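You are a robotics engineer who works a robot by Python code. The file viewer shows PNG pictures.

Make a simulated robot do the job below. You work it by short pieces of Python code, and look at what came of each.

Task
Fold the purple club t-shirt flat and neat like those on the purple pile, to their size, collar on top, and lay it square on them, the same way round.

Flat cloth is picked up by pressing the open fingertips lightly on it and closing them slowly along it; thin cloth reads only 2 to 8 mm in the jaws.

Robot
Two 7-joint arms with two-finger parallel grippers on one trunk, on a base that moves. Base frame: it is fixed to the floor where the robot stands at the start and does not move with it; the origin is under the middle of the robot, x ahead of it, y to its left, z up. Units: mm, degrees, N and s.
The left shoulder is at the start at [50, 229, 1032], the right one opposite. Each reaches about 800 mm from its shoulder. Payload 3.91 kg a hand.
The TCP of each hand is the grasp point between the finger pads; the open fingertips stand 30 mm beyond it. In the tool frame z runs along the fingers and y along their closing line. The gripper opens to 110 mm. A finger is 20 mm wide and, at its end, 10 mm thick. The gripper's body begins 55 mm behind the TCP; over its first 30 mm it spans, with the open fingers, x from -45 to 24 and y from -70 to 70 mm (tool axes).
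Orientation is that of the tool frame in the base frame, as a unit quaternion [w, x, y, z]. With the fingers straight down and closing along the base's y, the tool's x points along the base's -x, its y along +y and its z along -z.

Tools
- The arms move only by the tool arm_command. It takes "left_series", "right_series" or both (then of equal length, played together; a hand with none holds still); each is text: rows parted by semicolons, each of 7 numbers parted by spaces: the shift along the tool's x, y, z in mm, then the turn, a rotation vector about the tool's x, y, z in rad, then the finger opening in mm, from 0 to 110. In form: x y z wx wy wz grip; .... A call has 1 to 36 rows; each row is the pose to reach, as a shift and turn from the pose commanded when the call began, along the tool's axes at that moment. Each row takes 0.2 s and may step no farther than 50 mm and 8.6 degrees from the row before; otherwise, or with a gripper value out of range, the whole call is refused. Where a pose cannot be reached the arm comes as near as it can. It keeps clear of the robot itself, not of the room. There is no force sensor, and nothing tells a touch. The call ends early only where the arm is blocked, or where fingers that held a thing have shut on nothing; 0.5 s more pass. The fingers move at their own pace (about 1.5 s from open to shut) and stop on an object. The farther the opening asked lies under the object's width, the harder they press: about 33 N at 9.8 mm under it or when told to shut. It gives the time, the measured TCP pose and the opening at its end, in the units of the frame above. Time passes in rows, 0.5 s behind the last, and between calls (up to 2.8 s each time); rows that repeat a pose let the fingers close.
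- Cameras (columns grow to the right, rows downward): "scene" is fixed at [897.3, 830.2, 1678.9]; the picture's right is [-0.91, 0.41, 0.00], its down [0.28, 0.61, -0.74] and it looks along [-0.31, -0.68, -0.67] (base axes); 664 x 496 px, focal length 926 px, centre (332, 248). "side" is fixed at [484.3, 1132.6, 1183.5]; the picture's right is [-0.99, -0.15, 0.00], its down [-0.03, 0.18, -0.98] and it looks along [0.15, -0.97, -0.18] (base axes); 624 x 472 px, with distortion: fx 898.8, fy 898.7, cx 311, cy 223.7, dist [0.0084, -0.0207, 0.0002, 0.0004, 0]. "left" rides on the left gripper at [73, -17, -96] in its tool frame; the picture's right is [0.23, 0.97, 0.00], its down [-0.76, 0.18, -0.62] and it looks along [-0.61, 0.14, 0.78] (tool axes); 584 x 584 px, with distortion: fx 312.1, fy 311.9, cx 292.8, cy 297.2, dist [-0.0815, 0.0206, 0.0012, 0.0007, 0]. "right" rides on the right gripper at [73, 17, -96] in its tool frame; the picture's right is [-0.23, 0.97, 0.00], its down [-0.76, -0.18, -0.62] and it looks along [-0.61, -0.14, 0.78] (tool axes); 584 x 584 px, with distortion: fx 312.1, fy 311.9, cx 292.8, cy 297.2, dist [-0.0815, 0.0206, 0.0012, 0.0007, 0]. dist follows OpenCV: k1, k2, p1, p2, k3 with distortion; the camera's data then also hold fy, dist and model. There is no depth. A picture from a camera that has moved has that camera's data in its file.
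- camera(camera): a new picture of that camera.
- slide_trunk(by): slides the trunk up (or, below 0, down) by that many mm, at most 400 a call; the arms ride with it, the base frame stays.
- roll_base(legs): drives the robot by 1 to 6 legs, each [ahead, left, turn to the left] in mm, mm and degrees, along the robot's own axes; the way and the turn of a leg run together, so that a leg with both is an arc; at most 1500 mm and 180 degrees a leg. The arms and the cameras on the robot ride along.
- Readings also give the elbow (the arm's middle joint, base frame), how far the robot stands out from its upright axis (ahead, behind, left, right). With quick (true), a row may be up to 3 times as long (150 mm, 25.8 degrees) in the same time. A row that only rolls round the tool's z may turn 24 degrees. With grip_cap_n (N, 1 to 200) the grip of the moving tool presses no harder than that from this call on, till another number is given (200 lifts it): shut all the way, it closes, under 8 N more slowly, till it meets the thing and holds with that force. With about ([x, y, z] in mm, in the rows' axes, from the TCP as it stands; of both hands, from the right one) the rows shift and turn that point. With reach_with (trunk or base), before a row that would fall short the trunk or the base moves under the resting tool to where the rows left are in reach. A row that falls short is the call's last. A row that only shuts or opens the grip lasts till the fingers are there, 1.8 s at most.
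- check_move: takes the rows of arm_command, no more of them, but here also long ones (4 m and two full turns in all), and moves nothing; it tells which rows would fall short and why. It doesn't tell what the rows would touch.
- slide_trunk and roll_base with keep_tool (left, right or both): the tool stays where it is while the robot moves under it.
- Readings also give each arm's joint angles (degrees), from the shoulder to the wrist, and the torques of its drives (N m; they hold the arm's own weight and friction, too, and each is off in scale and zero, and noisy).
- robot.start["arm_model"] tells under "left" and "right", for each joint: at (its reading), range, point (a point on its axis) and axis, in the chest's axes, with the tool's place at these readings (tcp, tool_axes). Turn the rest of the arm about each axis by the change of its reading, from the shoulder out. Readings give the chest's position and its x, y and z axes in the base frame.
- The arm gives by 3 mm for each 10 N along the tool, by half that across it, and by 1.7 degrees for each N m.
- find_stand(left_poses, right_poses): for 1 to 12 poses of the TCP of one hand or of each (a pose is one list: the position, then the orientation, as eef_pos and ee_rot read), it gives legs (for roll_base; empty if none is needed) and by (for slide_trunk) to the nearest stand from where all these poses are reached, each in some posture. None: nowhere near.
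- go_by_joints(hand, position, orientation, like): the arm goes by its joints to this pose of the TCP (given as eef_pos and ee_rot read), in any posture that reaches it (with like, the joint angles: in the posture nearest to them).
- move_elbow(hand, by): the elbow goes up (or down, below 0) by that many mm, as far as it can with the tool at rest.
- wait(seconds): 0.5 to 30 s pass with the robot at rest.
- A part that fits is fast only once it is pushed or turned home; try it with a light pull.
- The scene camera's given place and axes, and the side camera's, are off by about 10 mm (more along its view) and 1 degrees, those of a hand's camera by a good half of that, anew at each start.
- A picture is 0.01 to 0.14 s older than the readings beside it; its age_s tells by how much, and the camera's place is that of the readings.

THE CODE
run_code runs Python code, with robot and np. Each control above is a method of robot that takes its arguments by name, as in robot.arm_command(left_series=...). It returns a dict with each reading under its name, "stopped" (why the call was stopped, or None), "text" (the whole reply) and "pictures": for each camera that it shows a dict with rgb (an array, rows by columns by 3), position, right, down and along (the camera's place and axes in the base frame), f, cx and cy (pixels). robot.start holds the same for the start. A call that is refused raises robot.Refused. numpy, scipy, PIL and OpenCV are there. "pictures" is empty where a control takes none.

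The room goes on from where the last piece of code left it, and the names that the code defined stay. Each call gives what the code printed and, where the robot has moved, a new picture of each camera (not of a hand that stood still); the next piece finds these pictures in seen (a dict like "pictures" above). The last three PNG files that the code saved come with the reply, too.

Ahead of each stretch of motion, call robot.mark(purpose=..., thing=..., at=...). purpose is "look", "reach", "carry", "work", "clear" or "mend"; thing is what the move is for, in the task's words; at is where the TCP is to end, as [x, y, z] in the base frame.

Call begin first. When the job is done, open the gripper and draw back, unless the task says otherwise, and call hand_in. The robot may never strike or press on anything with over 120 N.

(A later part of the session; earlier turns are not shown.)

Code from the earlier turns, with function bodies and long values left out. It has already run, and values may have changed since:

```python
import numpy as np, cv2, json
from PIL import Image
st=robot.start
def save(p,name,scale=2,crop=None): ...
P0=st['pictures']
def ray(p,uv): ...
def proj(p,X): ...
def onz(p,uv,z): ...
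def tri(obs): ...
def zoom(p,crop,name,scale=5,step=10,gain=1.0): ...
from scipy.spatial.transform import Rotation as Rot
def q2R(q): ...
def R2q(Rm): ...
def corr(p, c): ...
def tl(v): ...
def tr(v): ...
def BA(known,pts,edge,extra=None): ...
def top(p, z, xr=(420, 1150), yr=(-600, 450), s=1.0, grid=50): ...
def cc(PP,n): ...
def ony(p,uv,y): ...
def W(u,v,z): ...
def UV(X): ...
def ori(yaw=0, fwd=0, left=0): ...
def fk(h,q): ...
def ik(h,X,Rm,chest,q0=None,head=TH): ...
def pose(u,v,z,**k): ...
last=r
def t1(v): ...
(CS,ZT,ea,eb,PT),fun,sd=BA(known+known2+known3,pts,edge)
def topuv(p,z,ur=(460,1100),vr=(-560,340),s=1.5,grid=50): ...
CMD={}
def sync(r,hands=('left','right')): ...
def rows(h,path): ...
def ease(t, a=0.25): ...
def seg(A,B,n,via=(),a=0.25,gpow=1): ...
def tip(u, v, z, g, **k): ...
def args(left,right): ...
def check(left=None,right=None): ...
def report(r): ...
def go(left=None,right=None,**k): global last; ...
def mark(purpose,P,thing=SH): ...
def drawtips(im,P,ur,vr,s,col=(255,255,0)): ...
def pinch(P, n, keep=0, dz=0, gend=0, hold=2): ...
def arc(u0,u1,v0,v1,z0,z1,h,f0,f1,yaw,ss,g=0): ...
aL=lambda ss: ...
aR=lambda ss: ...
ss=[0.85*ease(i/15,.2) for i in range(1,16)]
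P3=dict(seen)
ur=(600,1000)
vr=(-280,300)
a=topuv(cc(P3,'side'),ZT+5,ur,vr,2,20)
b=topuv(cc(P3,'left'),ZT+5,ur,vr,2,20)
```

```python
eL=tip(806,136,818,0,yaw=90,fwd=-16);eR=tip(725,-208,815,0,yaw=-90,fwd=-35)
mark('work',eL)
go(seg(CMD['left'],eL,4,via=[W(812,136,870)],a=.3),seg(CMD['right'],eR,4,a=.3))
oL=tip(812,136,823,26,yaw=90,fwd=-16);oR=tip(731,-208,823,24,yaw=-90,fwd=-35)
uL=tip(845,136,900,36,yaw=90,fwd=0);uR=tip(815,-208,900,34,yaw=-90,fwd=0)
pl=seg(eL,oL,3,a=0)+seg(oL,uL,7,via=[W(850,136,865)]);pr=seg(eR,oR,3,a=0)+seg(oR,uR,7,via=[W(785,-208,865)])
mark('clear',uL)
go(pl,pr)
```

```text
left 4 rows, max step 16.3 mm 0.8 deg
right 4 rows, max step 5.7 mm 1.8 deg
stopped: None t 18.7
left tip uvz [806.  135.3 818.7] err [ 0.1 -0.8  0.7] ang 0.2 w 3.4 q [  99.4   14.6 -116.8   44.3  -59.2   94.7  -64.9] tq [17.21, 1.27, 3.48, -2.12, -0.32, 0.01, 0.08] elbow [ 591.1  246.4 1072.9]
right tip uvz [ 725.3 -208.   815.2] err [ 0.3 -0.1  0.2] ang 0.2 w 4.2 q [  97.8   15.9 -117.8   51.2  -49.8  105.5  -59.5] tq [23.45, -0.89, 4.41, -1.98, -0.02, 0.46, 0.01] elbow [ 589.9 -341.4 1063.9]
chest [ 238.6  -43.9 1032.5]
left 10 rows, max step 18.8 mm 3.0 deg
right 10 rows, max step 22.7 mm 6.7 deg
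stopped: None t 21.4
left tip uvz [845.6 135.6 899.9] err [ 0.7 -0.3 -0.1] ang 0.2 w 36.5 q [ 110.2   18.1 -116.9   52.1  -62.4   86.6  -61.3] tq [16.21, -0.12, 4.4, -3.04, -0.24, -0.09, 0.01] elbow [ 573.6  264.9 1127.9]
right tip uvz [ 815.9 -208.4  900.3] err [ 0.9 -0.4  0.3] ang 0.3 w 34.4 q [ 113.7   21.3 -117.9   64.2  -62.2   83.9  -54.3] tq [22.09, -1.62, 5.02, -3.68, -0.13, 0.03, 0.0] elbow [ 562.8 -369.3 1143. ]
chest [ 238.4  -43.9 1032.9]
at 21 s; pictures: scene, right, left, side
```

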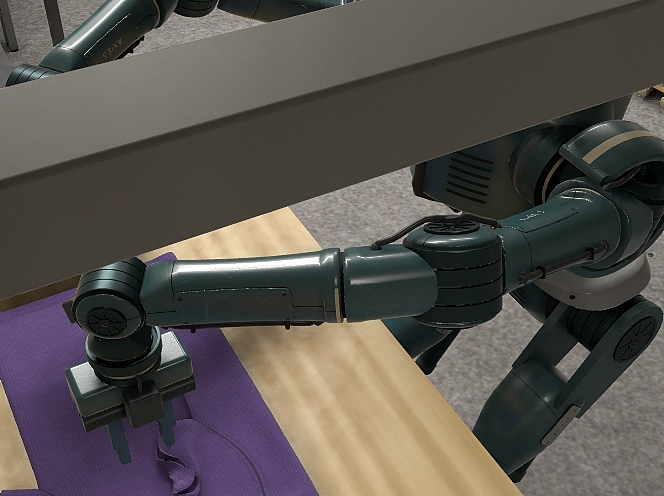

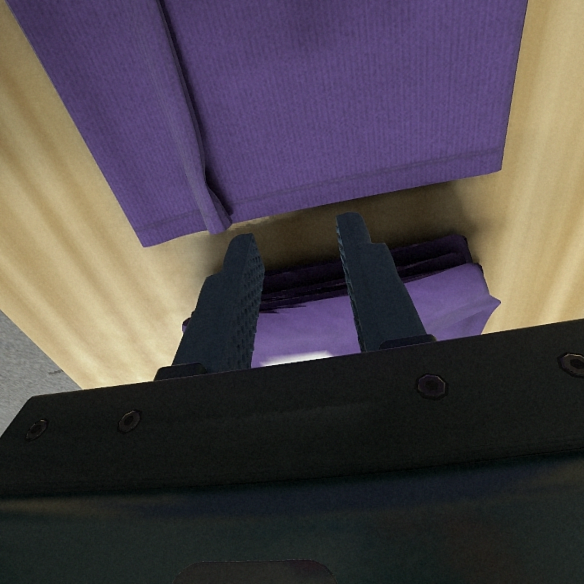

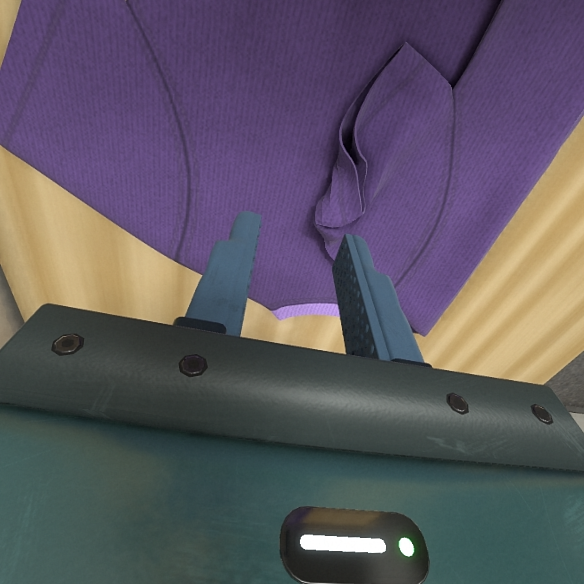

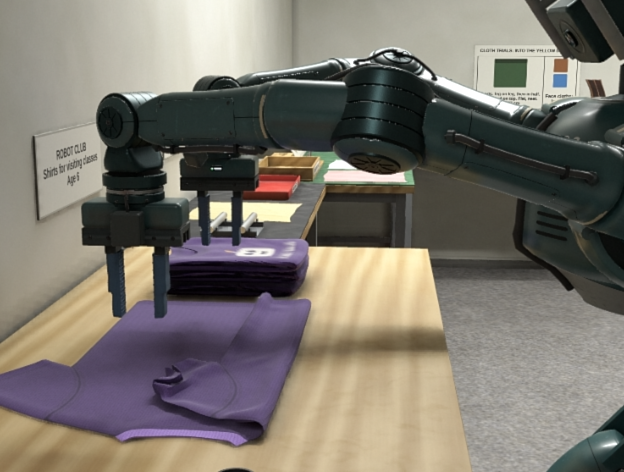

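```python
P4=dict(seen)
zoom(P4['side'],(110,270,340,460),'z1.png',6,gain=1.4)
ur=(640,1080);vr=(-280,300)
a=topuv(cc(P4,'left'),ZT+8,ur,(0,300),2.4,20)
b=topuv(cc(P4,'right'),ZT+8,ur,(-300,0),2.4,20)
Image.fromarray(np.hstack([a,b])).save('t1.png')
zoom(P4['left'],(280,20,480,300),'z2.png',4,gain=1.4)
```

```text
at 21 s; pictures: z1.png, t1.png, z2.png
```

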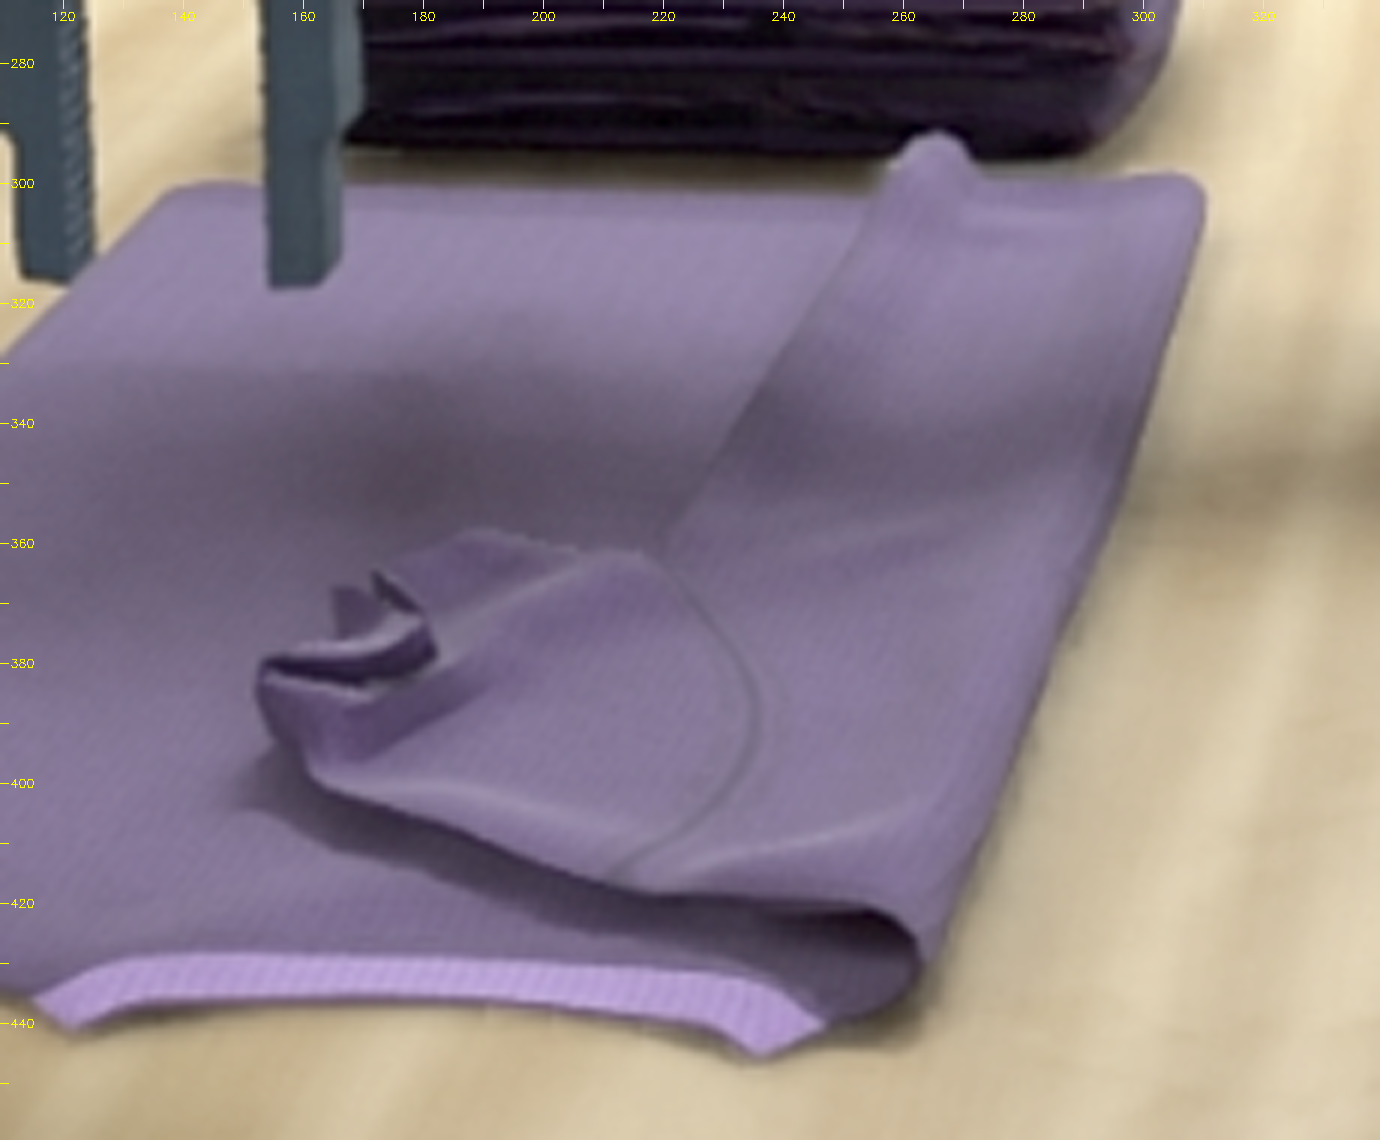

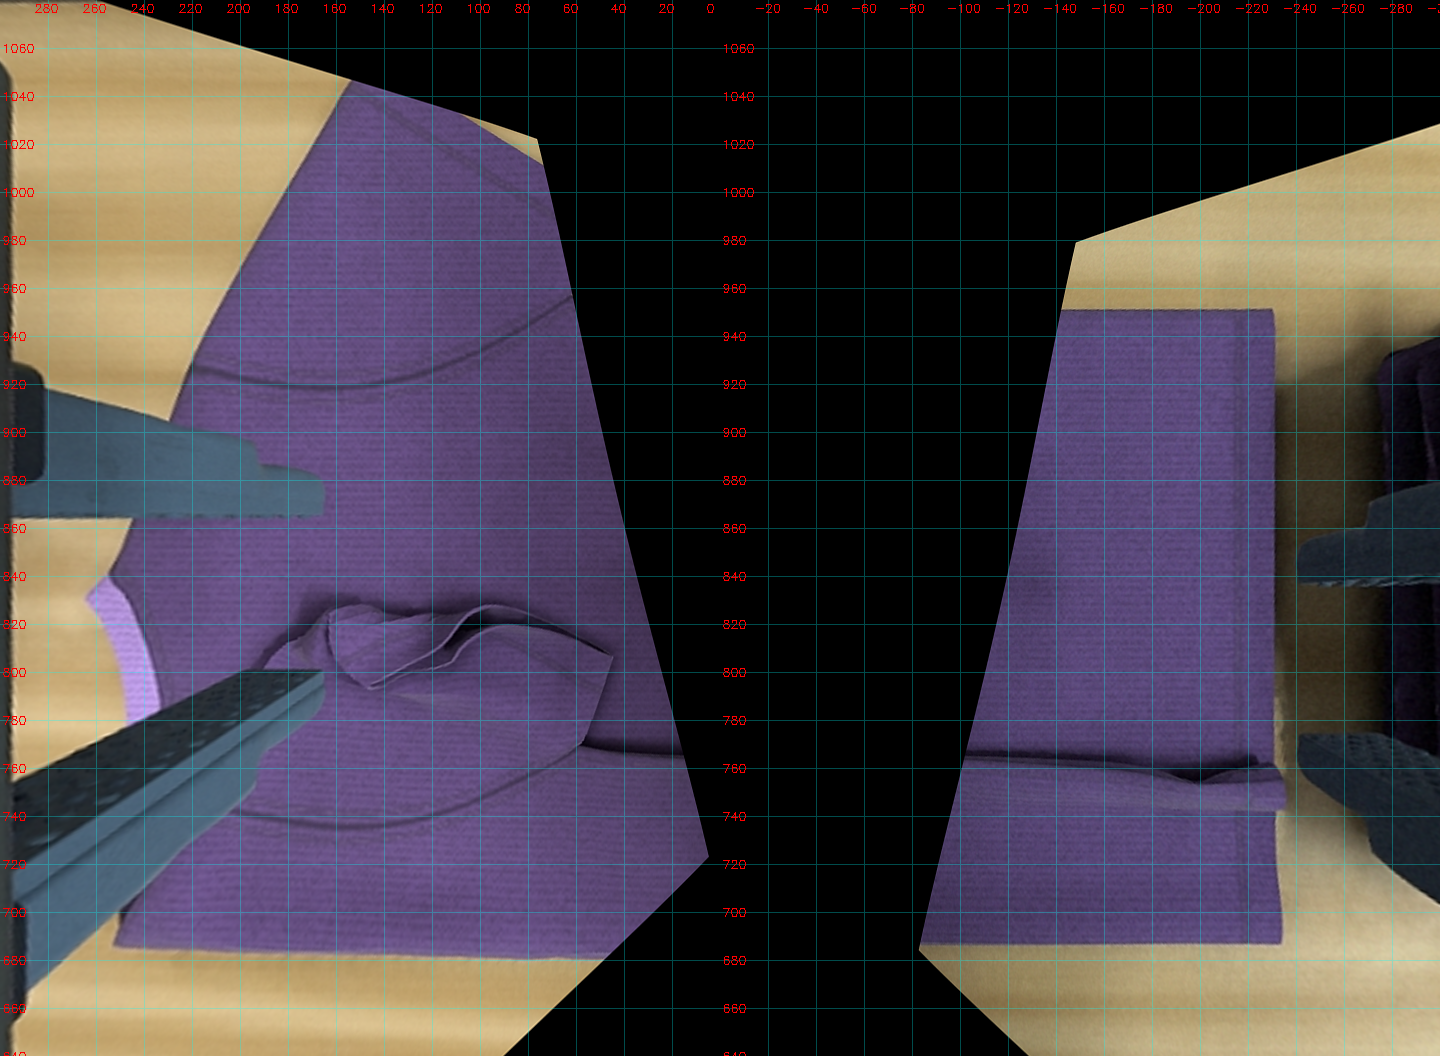

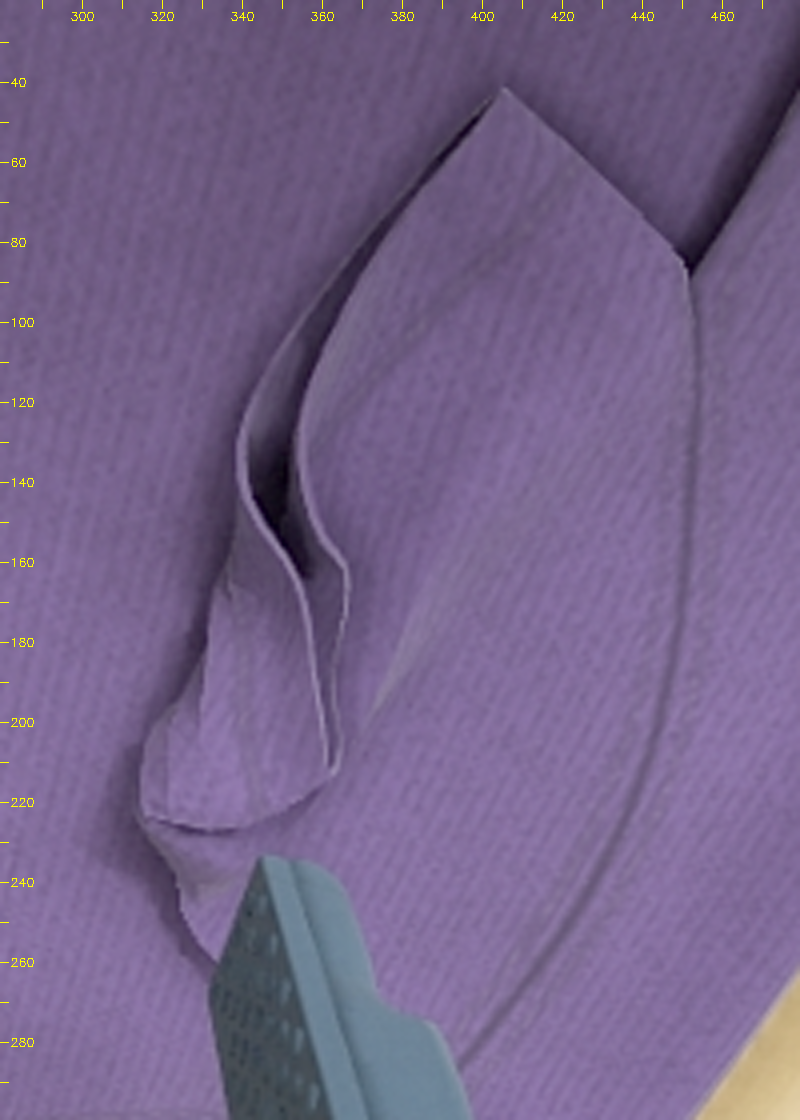

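```python
def spread(u_pin,v,z,g,yaw,sgn=1,lift=3.):
    # pinning fingertip's centre at u_pin; the other finger lies toward sgn*u and 'lift' mm higher
    a=np.arcsin(lift/(g+10))
    return tip(u_pin+sgn*(g/2+5)*np.cos(a),v,z+(g/2+5)*np.sin(a),g,yaw=yaw,fwd=sgn*np.degrees(a))
sL=spread(757,142,807,12,90);sR=spread(708,-215,803,12,-90)
pl=seg(CMD['left'],sL,8,via=[W(760,142,925),W(765,142,890)],a=.3,gpow=1.6);pr=seg(CMD['right'],sR,8,via=[W(715,-215,915),W(716,-215,880)],a=.3,gpow=1.6)
n=10
pl+=[spread(757,142,807,12+94*i/n,90) for i in range(1,n+1)];pr+=[spread(708,-215,803,12+50*i/n,-90) for i in range(1,n+1)]
mark('work',pl[-1])
go(pl,pr)
```

```text
left 18 rows, max step 26.8 mm 2.4 deg
right 18 rows, max step 32.8 mm 1.5 deg
stopped: None t 25.6
left tip uvz [813.9 141.3 811. ] err [-0.7 -0.8  2.5] ang 0.8 w 104.0 q [ 106.2   25.3 -120.1   69.4  -68.1   74.1  -52.9] tq [13.88, 0.31, 4.1, -2.21, -0.82, -0.71, 0.07] elbow [ 567.6  302.4 1103. ]
right tip uvz [ 743.7 -215.   805.1] err [-0.3  0.1  0.6] ang 0.1 w 62.4 q [ 112.4   32.  -123.6   92.6  -72.8   67.7  -37.9] tq [18.81, -1.86, 5.35, -2.15, -0.23, -0.33, 0.01] elbow [ 543.5 -422.9 1125.9]
chest [ 238.4  -43.8 1032.2]
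at 26 s; pictures: scene, right, left, side
```

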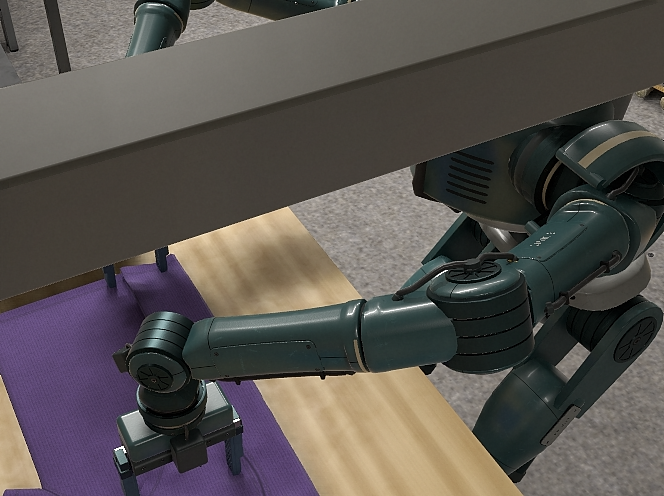

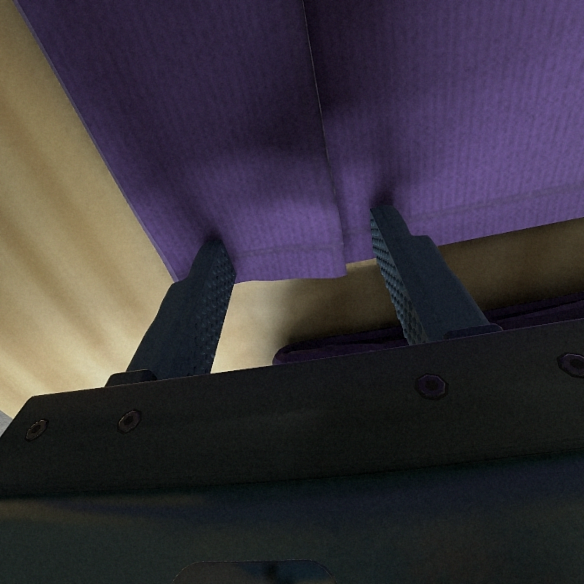

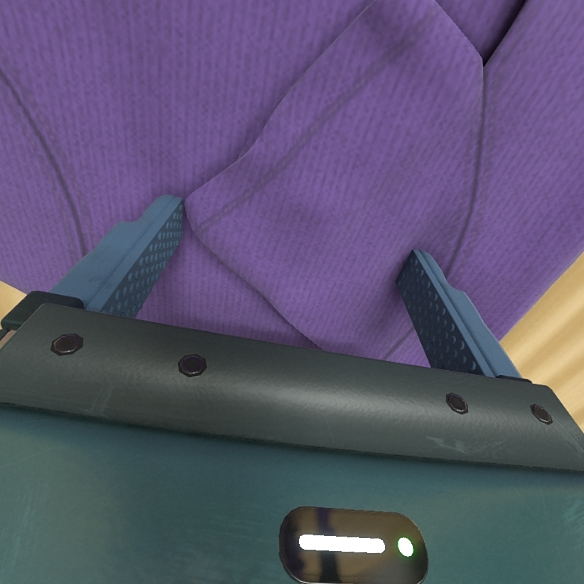

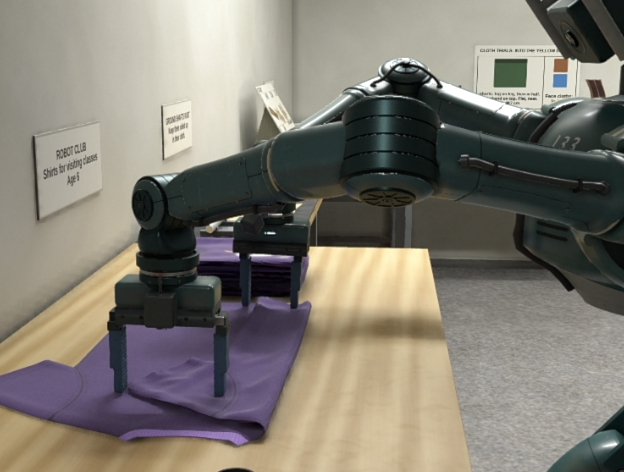

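```python
P5=dict(seen)
for uu in (940,960,980,1000,1025):
    r=robot.find_stand(left_poses=[pose(uu,140,836,yaw=90)],right_poses=[pose(932,-210,836,yaw=-90)])
    print(uu,r['text'].replace('\n',' '))
for uu in (960,1000,1025):
    r=robot.find_stand(left_poses=[pose(uu,140,836,yaw=90)])
    print('only left',uu,r['text'].replace('\n',' '))
Sc=cc(P4,'side')
for uv in [(584,470),(600,430),(622,408)]:
    print([UV(ony(Sc,uv,y)) for y in (60,140)])
zoom(P4['side'],(440,180,624,472),'z1.png',3,gain=1.8)
zoom(P4['scene'],(330,100,664,496),'z2.png',3,gain=1.8)
```

```text
940 legs: [[75.0, 0.0, 0.0]] by: 0.0
960 legs: None by: None
980 legs: None by: None
1000 legs: None by: None
1025 legs: None by: None
only left 960 legs: [[0.0, 75.0, 0.0], [0.0, 0.0, -60.0]] by: 0.0
only left 1000 legs: [[0.0, 75.0, 0.0], [0.0, 0.0, -60.0]] by: 0.0
only left 1025 legs: [[0.0, 75.0, 0.0], [0.0, 0.0, -60.0]] by: 0.0
[array([320.2,  35. , 680.6]), array([338.7, 113.8, 718.6])]
[array([304.5,  36.2, 734.6]), array([324.2, 114.9, 768.7])]
[array([280.7,  38.1, 764.9]), array([302.2, 116.7, 796.7])]
at 26 s; pictures: scene, side, z1.png, z2.png
```

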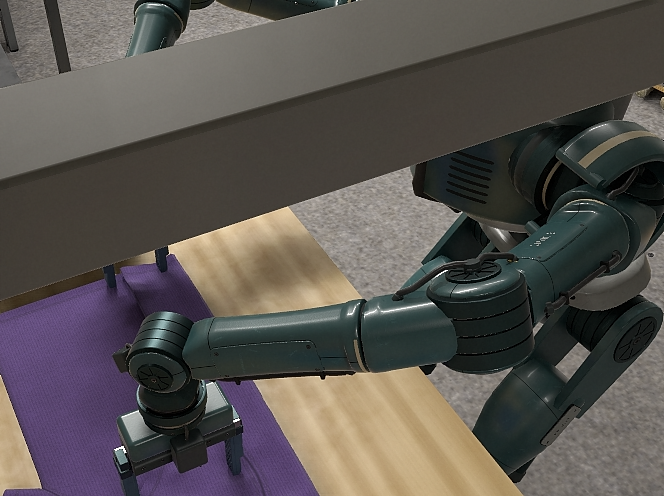

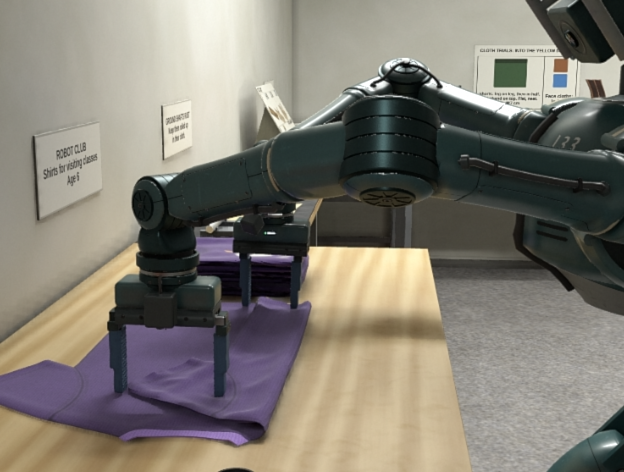

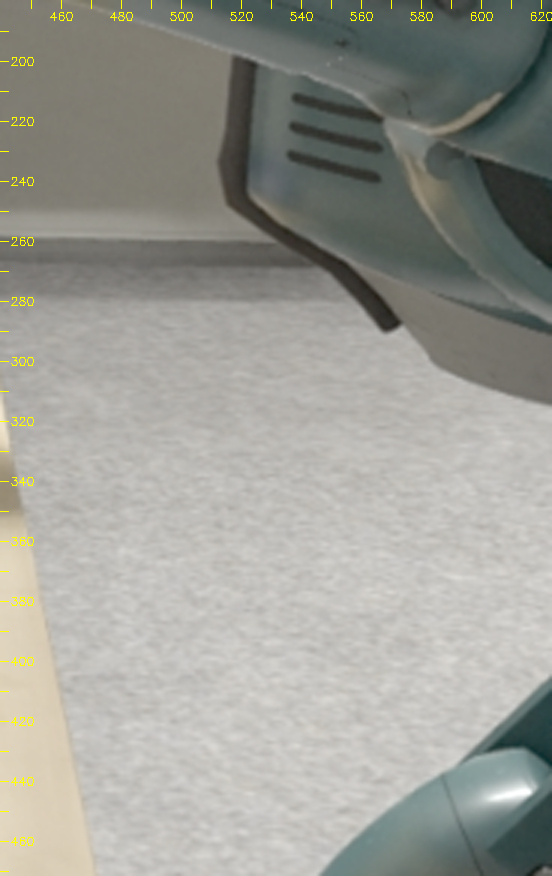

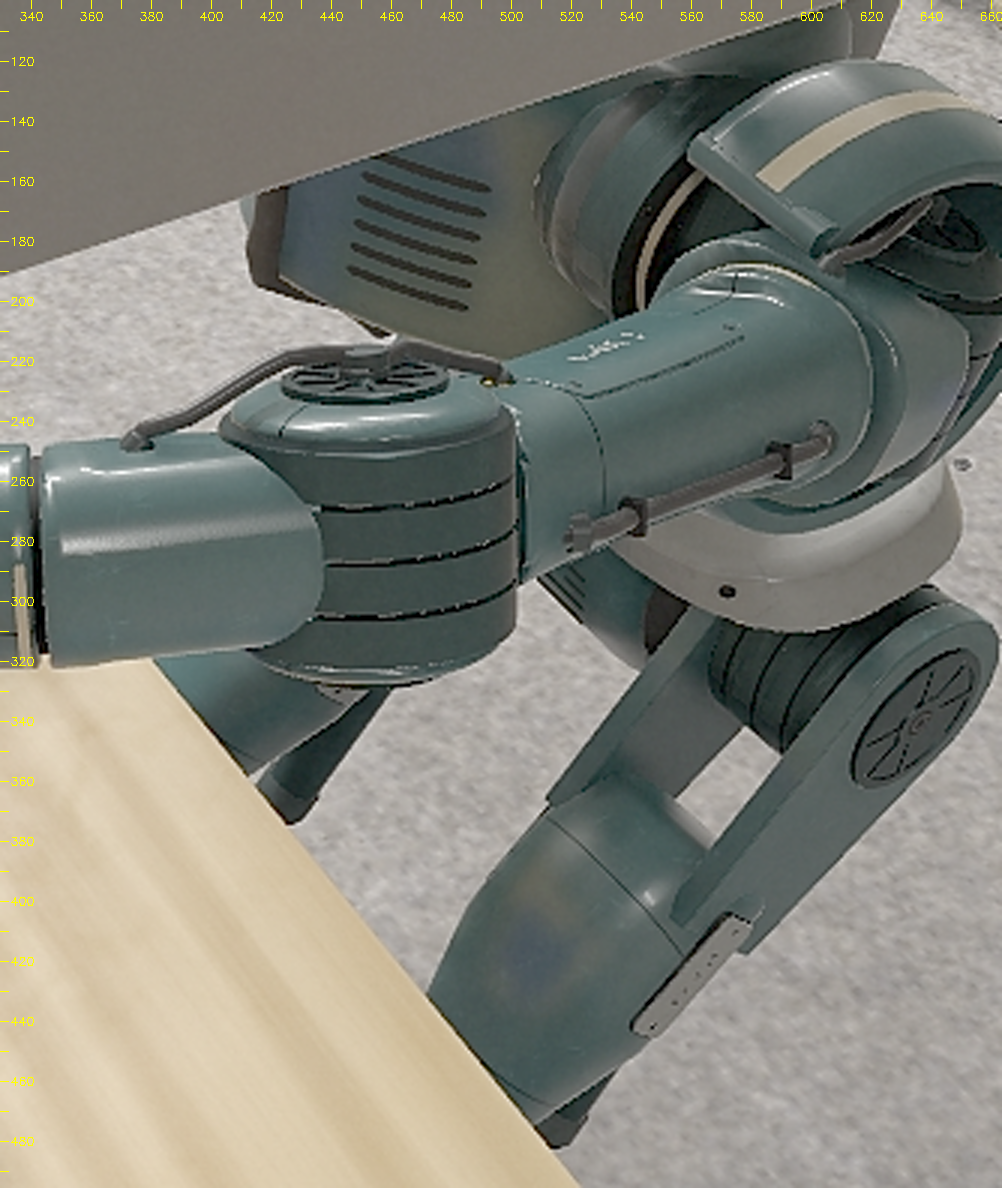

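```python
def Rz(d): return Rot.from_euler('z',d,degrees=True).as_matrix()
def basepose(r=None):
    r=r or last
    c=np.array(r['chest position']);a=np.array(r['chest axes'])[0]
    return np.array([c[0],c[1],0.]),np.degrees(np.arctan2(a[1],a[0]))
def leg_to(u,v,hd):
    b,h=basepose();d=W(u,v,0)-b;turn=hd+4.5-h
    k=np.sinc(np.radians(turn)/2/np.pi)
    l=Rz(-(h+turn/2))@d/k
    return [round(float(l[0]),1),round(float(l[1]),1),round(float(turn),2)]
def before(P,u,v,hd):
    # the pose that becomes P once the base has gone to (u,v,hd)
    b,h=basepose();Rm=Rz(h-hd-4.5)
    return (b+Rm@(P[0]-W(u,v,0)),Rm@P[1],P[2])
B2=(336,-50,-4)
preL=tip(993,139,ZT+50,33,yaw=90);preR=tip(930,-211,ZT+50,34,yaw=-90)
for h,P in(('left',preL),('right',preR),('left',tip(995,139,803,33,yaw=90))):
    q,e=ik(h,P[0],P[1],W(B2[0],B2[1],1032),last[h+'_joint angles'],np.radians(4.5+B2[2]));print(h,q,e)
bL=before(preL,*B2);bR=before(preR,*B2);print(UV(bL[0]),UV(bR[0]),leg_to(*B2))
def hold_grip(path,g0,k):
    n=len(path);g1=path[-1][2]
    return [(X,Rm,g0 if i<k else g0+(g1-g0)*(i-k+1)/(n-k)) for i,(X,Rm,g) in enumerate(path)]
pl=hold_grip(seg(CMD['left'],bL,8,via=[CMD['left'][0]+[0,0,65]]),CMD['left'][2],2)
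pr=hold_grip(seg(CMD['right'],bR,8,via=[CMD['right'][0]+[0,0,65]]),CMD['right'][2],2)
c=check(pl,pr)
```

```text
left [ 101.7   16.  -117.2   35.1  -64.    86.   -70.5] 0.005740787162030888
right [ 105.2   11.8 -116.    51.9  -64.    82.2  -59.1] 0.00484854668246278
left [  96.9   15.7 -117.7   34.6  -64.7   81.4  -70.7] 0.005892070620052691
[880.8 190.  882. ] [ 842.1 -163.5  882. ] [97.8, -2.7, -3.96]
left 8 rows, max step 20.5 mm 0.7 deg
right 8 rows, max step 28.0 mm 0.8 deg
every row is in reach
at 26 s; pictures: scene, side
```

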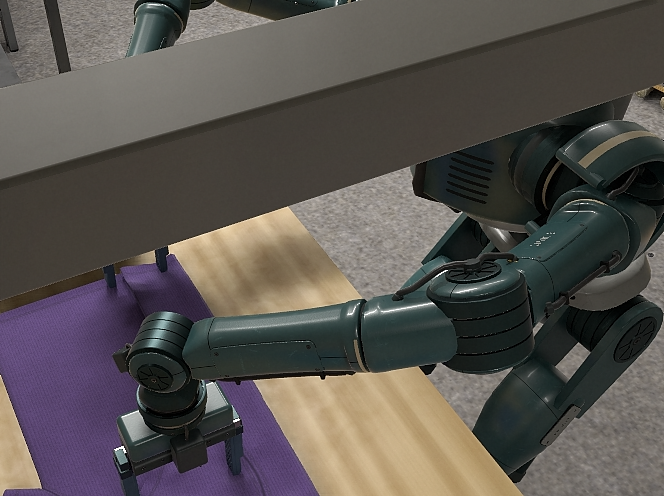

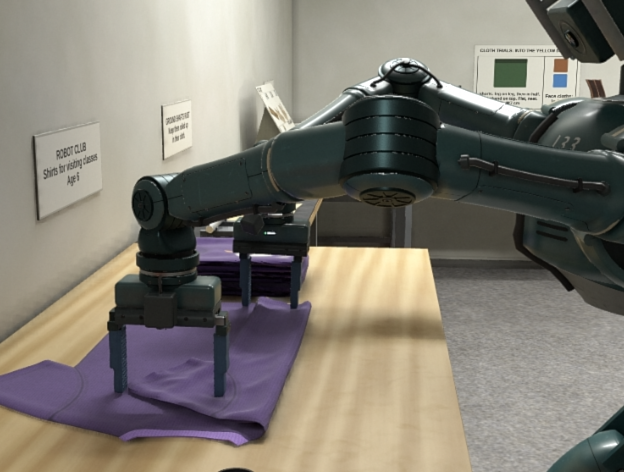

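```python
mark('reach',preL)
go(pl,pr)
last=robot.roll_base(legs=[leg_to(*B2)]);sync(last);report(last);print(basepose())
```

```text
left 8 rows, max step 20.5 mm 0.7 deg
right 8 rows, max step 28.0 mm 0.8 deg
stopped: None t 27.6
left tip uvz [880.7 189.2 852.1] err [-0.1 -0.8  0.1] ang 0.2 w 33.4 q [ 101.6   16.2 -116.6   35.6  -64.4   86.   -70.3] tq [17.8, 0.57, 3.12, -2.3, -0.38, -0.23, 0.1] elbow [ 586.7  255.  1084. ]
right tip uvz [ 842.  -163.1  852. ] err [ 0.   0.5 -0. ] ang 0.2 w 34.4 q [ 105.    11.7 -115.5   51.6  -64.4   82.6  -59.2] tq [24.62, 0.64, 4.37, -2.75, -0.16, -0.18, 0.05] elbow [ 587.9 -318.1 1102.9]
chest [ 238.9  -43.7 1032.3]
stopped: None t 28.6
left tip uvz [996.6 137.4 849.9] err [0. 0. 0.] ang 0.0 w 33.4 q [ 101.6   16.2 -116.7   35.6  -64.5   86.   -70.2] tq [17.67, 0.42, 3.31, -2.92, -0.26, 0.06, 0.01] elbow [ 706.7  223.3 1084. ]
right tip uvz [ 933.9 -211.9  849.9] err [0. 0. 0.] ang 0.0 w 34.4 q [ 105.    11.9 -115.6   51.8  -64.5   82.5  -59.2] tq [24.04, -0.99, 4.71, -3.06, -0.04, 0.04, -0.1] elbow [ 666.5 -349.4 1103.1]
chest [ 340.6  -50.2 1032.2]
(array([343.5, -23.3,   0. ]), np.float64(0.48700239744609125))
at 29 s; pictures: scene, right, left, side
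```

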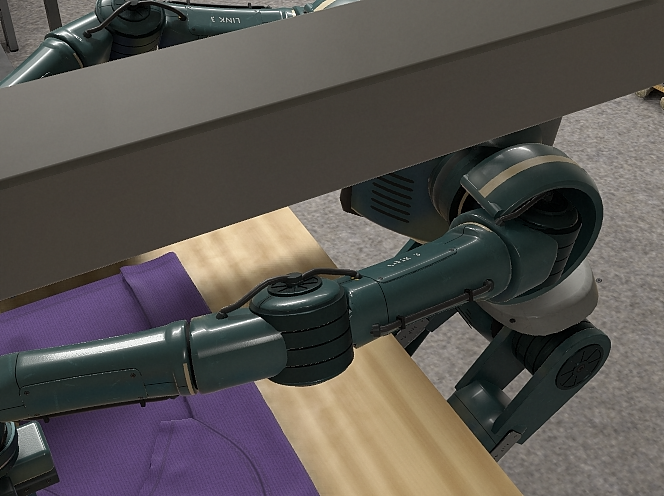

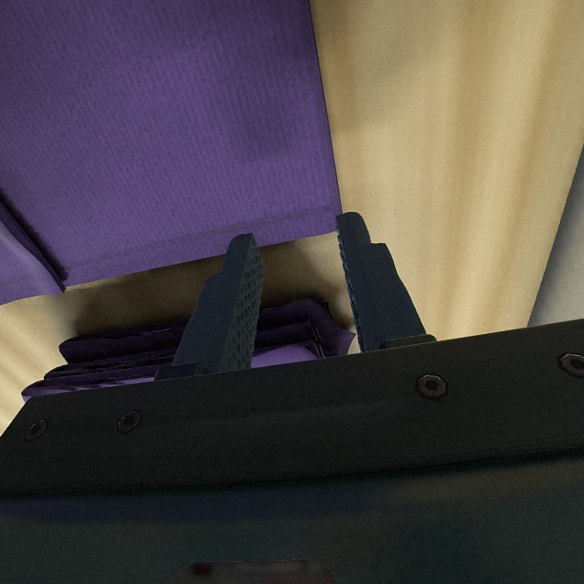

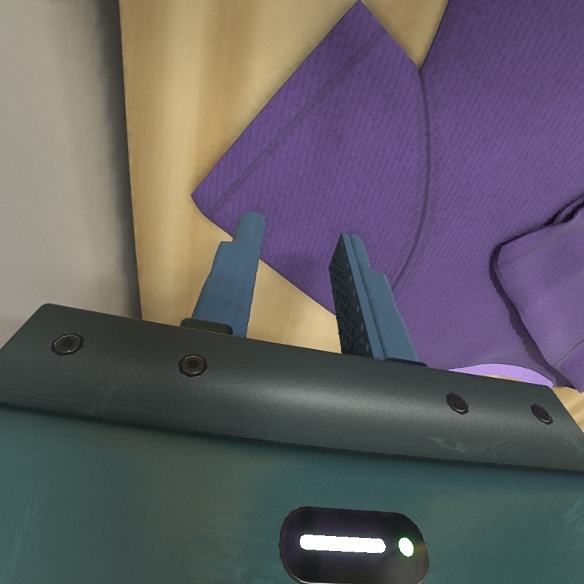

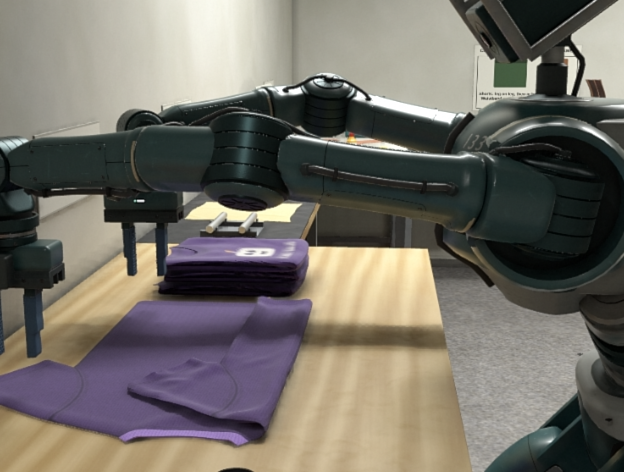

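```python
def look():
    global last
    P={}
    for c in('left','right','side','scene'):
        r=robot.camera(camera=c);P[c]=r['pictures'][c]
    if 'left_eef_pos' in r: last=r;report(r)
    else: print(r['text'])
    return P
P6=look()
print(P6['left']['position'],seen['left']['position'])
ur=(820,1100);vr=(20,270)
a=drawtips(topuv(cc(P6,'left'),ZT+4,ur,vr,3,20),CMD['left'],ur,vr,3)
ur=(730,1010);vr=(-300,-100)
b=drawtips(topuv(cc(P6,'right'),ZT+2,ur,vr,3,20),CMD['right'],ur,vr,3)
Image.fromarray(np.hstack([a,b])).save('t1.png')
```

```text
taken
[1005.8  144.3  975.6] [1005.8  144.3  975.6]
at 29 s; pictures: t1.png
```

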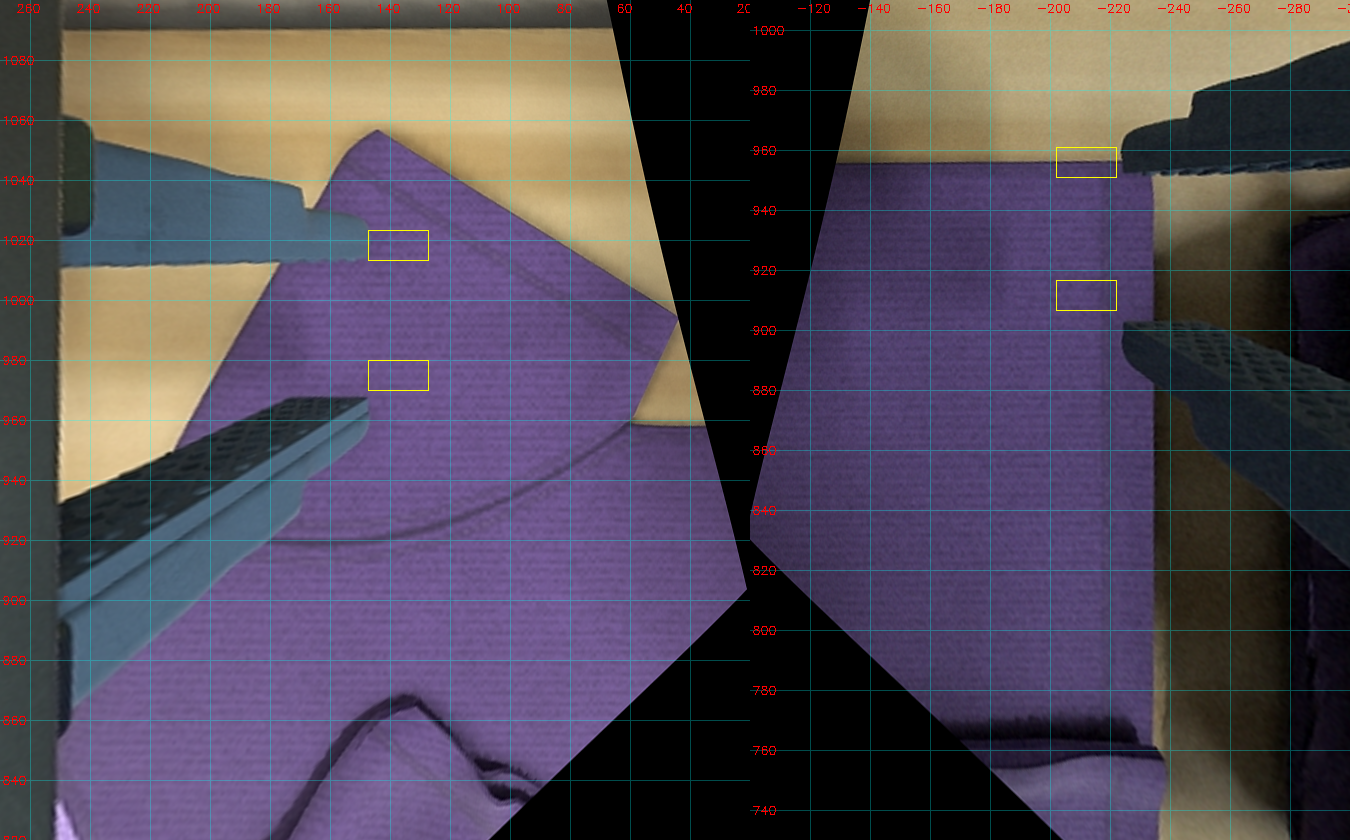

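```python
MOUNT={}
for h in('left','right'):
    X=np.array(st[h+'_eef_pos']);Rm=q2R(st[h+'_ee_rot']);p=P0[h]
    MOUNT[h]=(np.array([73,-17 if h=='left' else 17,-96.]),Rm.T@np.array([p['right'],p['down'],p['along']]).T)
def toolfromcam(p,h):
    Rm=np.array([p['right'],p['down'],p['along']]).T@MOUNT[h][1].T
    U,_,Vt=np.linalg.svd(Rm);Rm=U@Vt
    return np.array(p['position'])-Rm@MOUNT[h][0],Rm
for h in('left','right'):
    X,Rm=toolfromcam(P6[h],h);print(h,UV(X),UV(CMD[h][0]),UV(toolfromcam(P0[h],h)[0])-UV(st[h+'_eef_pos']))
    CMD[h]=(X,Rm,CMD[h][2])
gL=tip(998,139,ZT+1,33,yaw=90);gR=tip(934,-213,ZT-2.5,34,yaw=-90)
pl=seg(CMD['left'],gL,6,a=.4);pr=seg(CMD['right'],gR,6,a=.4)
mark('reach',gL)
go(pl,pr)
```

```text
left [997.  138.1 879.7] [996.7 137.4 879.9] [ 0.9  0.  -0.5]
right [ 933.  -212.8  879.2] [ 934.1 -211.9  879.9] [-0.6 -0.5 -0.7]
left 6 rows, max step 12.5 mm 0.0 deg
right 6 rows, max step 13.4 mm 0.1 deg
stopped: None t 30.1
left tip uvz [995.9 138.8 809.7] err [-2.2 -0.1  6.7] ang 0.4 w 33.4 q [  97.6   16.5 -116.8   36.2  -65.7   81.6  -69.9] tq [11.99, 0.08, 2.2, -2.02, -0.43, -0.53, 0.01] elbow [ 708.7  225.  1063. ]
right tip uvz [ 932.4 -212.5  802.7] err [-1.6  0.6  3.2] ang 0.2 w 34.4 q [ 100.3   11.9 -116.6   52.1  -66.7   77.8  -58.7] tq [24.16, -0.99, 4.71, -3.08, -0.15, -0.21, -0.04] elbow [ 671.8 -349.8 1079. ]
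chest [ 337.5  -50.2 1032.6]
at 30 s; pictures: scene, right, left, side
```

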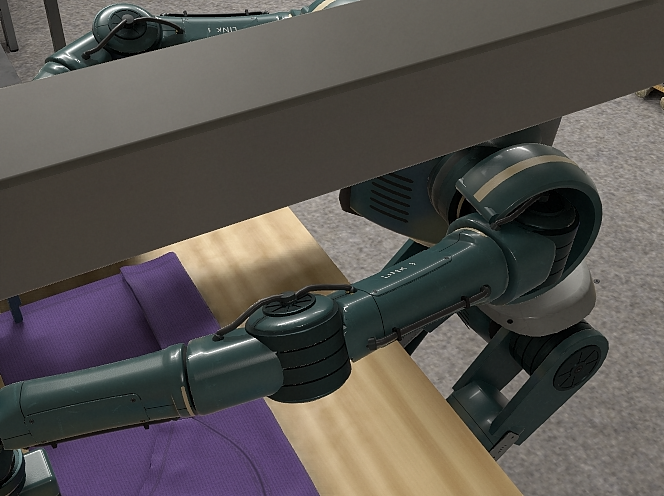

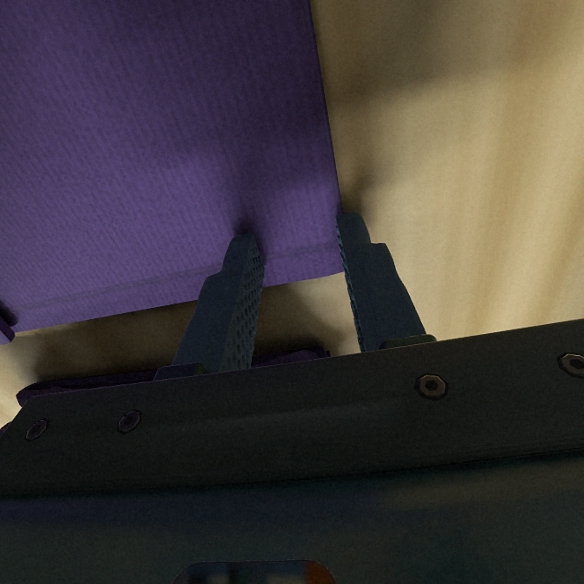

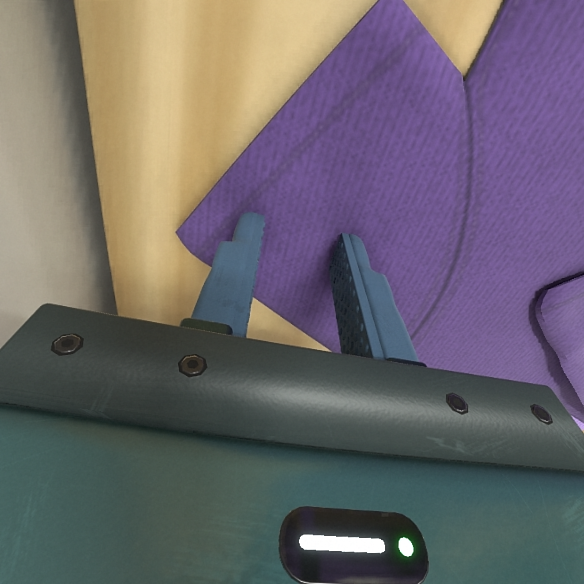

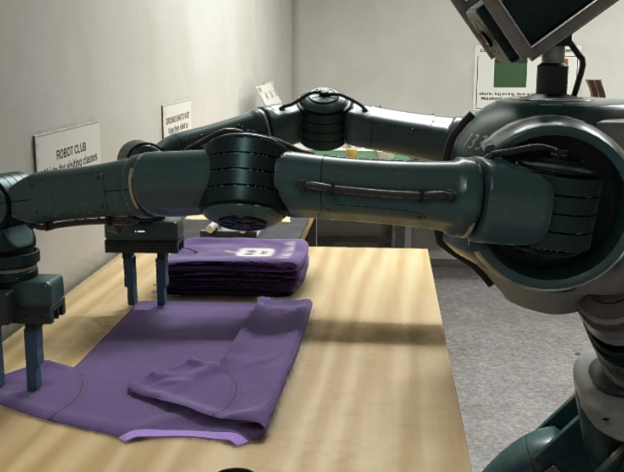

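```python
def nudge(h,d): CMD[h]=(CMD[h][0]+W(*d),CMD[h][1],CMD[h][2])
nudge('left',(-2.2,0,2.3));nudge('right',(-1.6,.6,2.5))
mark('reach',CMD['left'])
go(pinch(CMD['left'],7,keep=1,dz=0.5,hold=1),pinch(CMD['right'],7,keep=-1,dz=-2.5,hold=1))
```

```text
left 8 rows, max step 2.4 mm 0.0 deg
right 8 rows, max step 3.5 mm 0.0 deg
stopped: None t 32.4
left tip uvz [982.8 138.4 809.7] err [ 0.9 -0.5  3.9] ang 0.4 w 3.1 q [  99.5   20.2 -117.1   44.5  -66.3   80.1  -66. ] tq [12.87, 0.09, 2.45, -1.55, -0.27, 0.1, 0.03] elbow [ 704.4  244.6 1072. ]
right tip uvz [ 918.7 -212.   800.9] err [0.6 0.4 1.4] ang 0.3 w 3.8 q [ 101.7   14.7 -117.    59.1  -67.6   75.8  -55.2] tq [21.59, -0.42, 4.51, -2.85, -0.18, -0.11, -0.06] elbow [ 666.4 -364.3 1085. ]
chest [ 337.7  -50.3 1032.5]
at 32 s; pictures: scene, right, left, side
```

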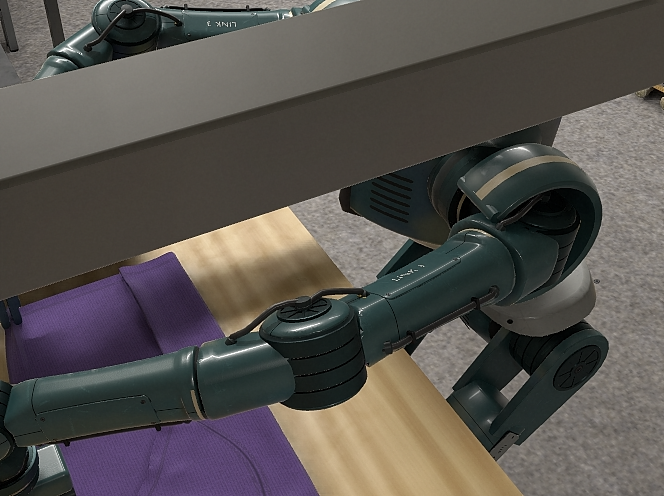

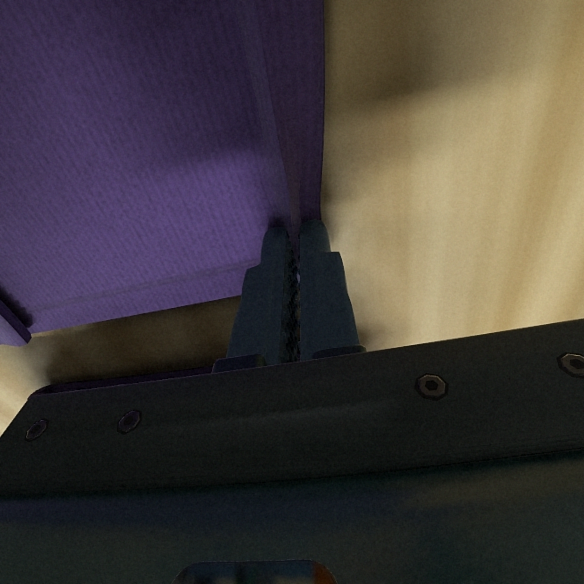

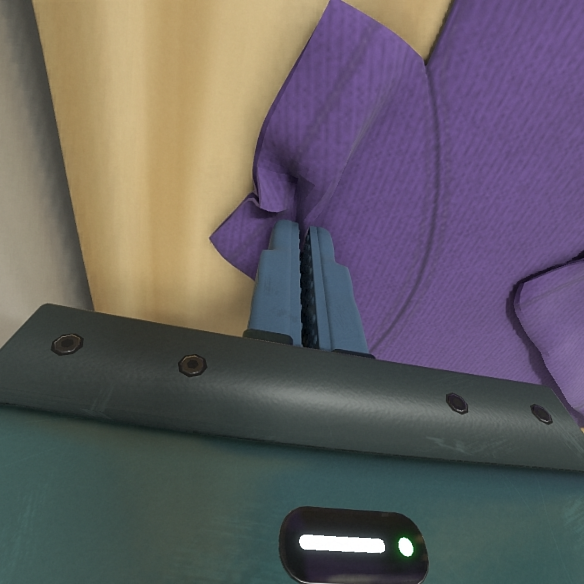

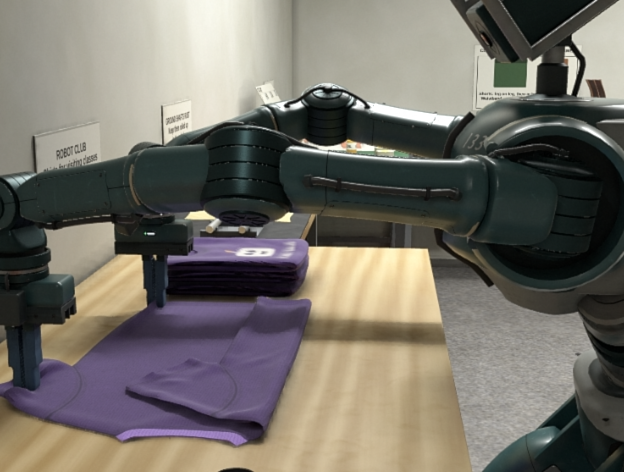

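```python
aL=lambda ss:arc(982,777,139,139,807,828,82,0,45,90,ss)
aR=lambda ss:arc(918,835,-212.4,-212.4,799.5,813,33,0,42,-90,ss)
ss=[0.85*ease(i/14,.2) for i in range(1,15)]
c=check(aL(ss+[.9,.95,1]),aR(ss+[.9,.95,1]))
if 'every row' in c['text']:
    mark('work',aL([1])[0])
    go(aL(ss),aR(ss))
```

```text
left 17 rows, max step 26.1 mm 3.4 deg
right 17 rows, max step 11.5 mm 3.2 deg
every row is in reach
left 14 rows, max step 26.1 mm 3.4 deg
right 14 rows, max step 11.5 mm 3.2 deg
stopped: None t 35.6
left tip uvz [787.7 138.7 862.2] err [-0.3 -0.2  0.2] ang 0.3 w 3.1 q [ 121.3   58.5 -123.6  139.1 -123.8   70.8    1.7] tq [9.05, -2.48, 5.13, -1.22, -0.84, -0.19, 0.01] elbow [ 577.6  418.9 1115. ]
right tip uvz [ 840.2 -211.8  826.4] err [0.5 0.6 0.3] ang 0.4 w 3.6 q [ 116.7   33.6 -126.7  118.4 -120.7   56.4    3. ] tq [16.52, -0.68, 5.24, -1.92, -0.55, -0.09, 0.02] elbow [ 604.3 -456.7 1143.1]
chest [ 338.5  -50.2 1033. ]
at 36 s; pictures: scene, right, left, side
```

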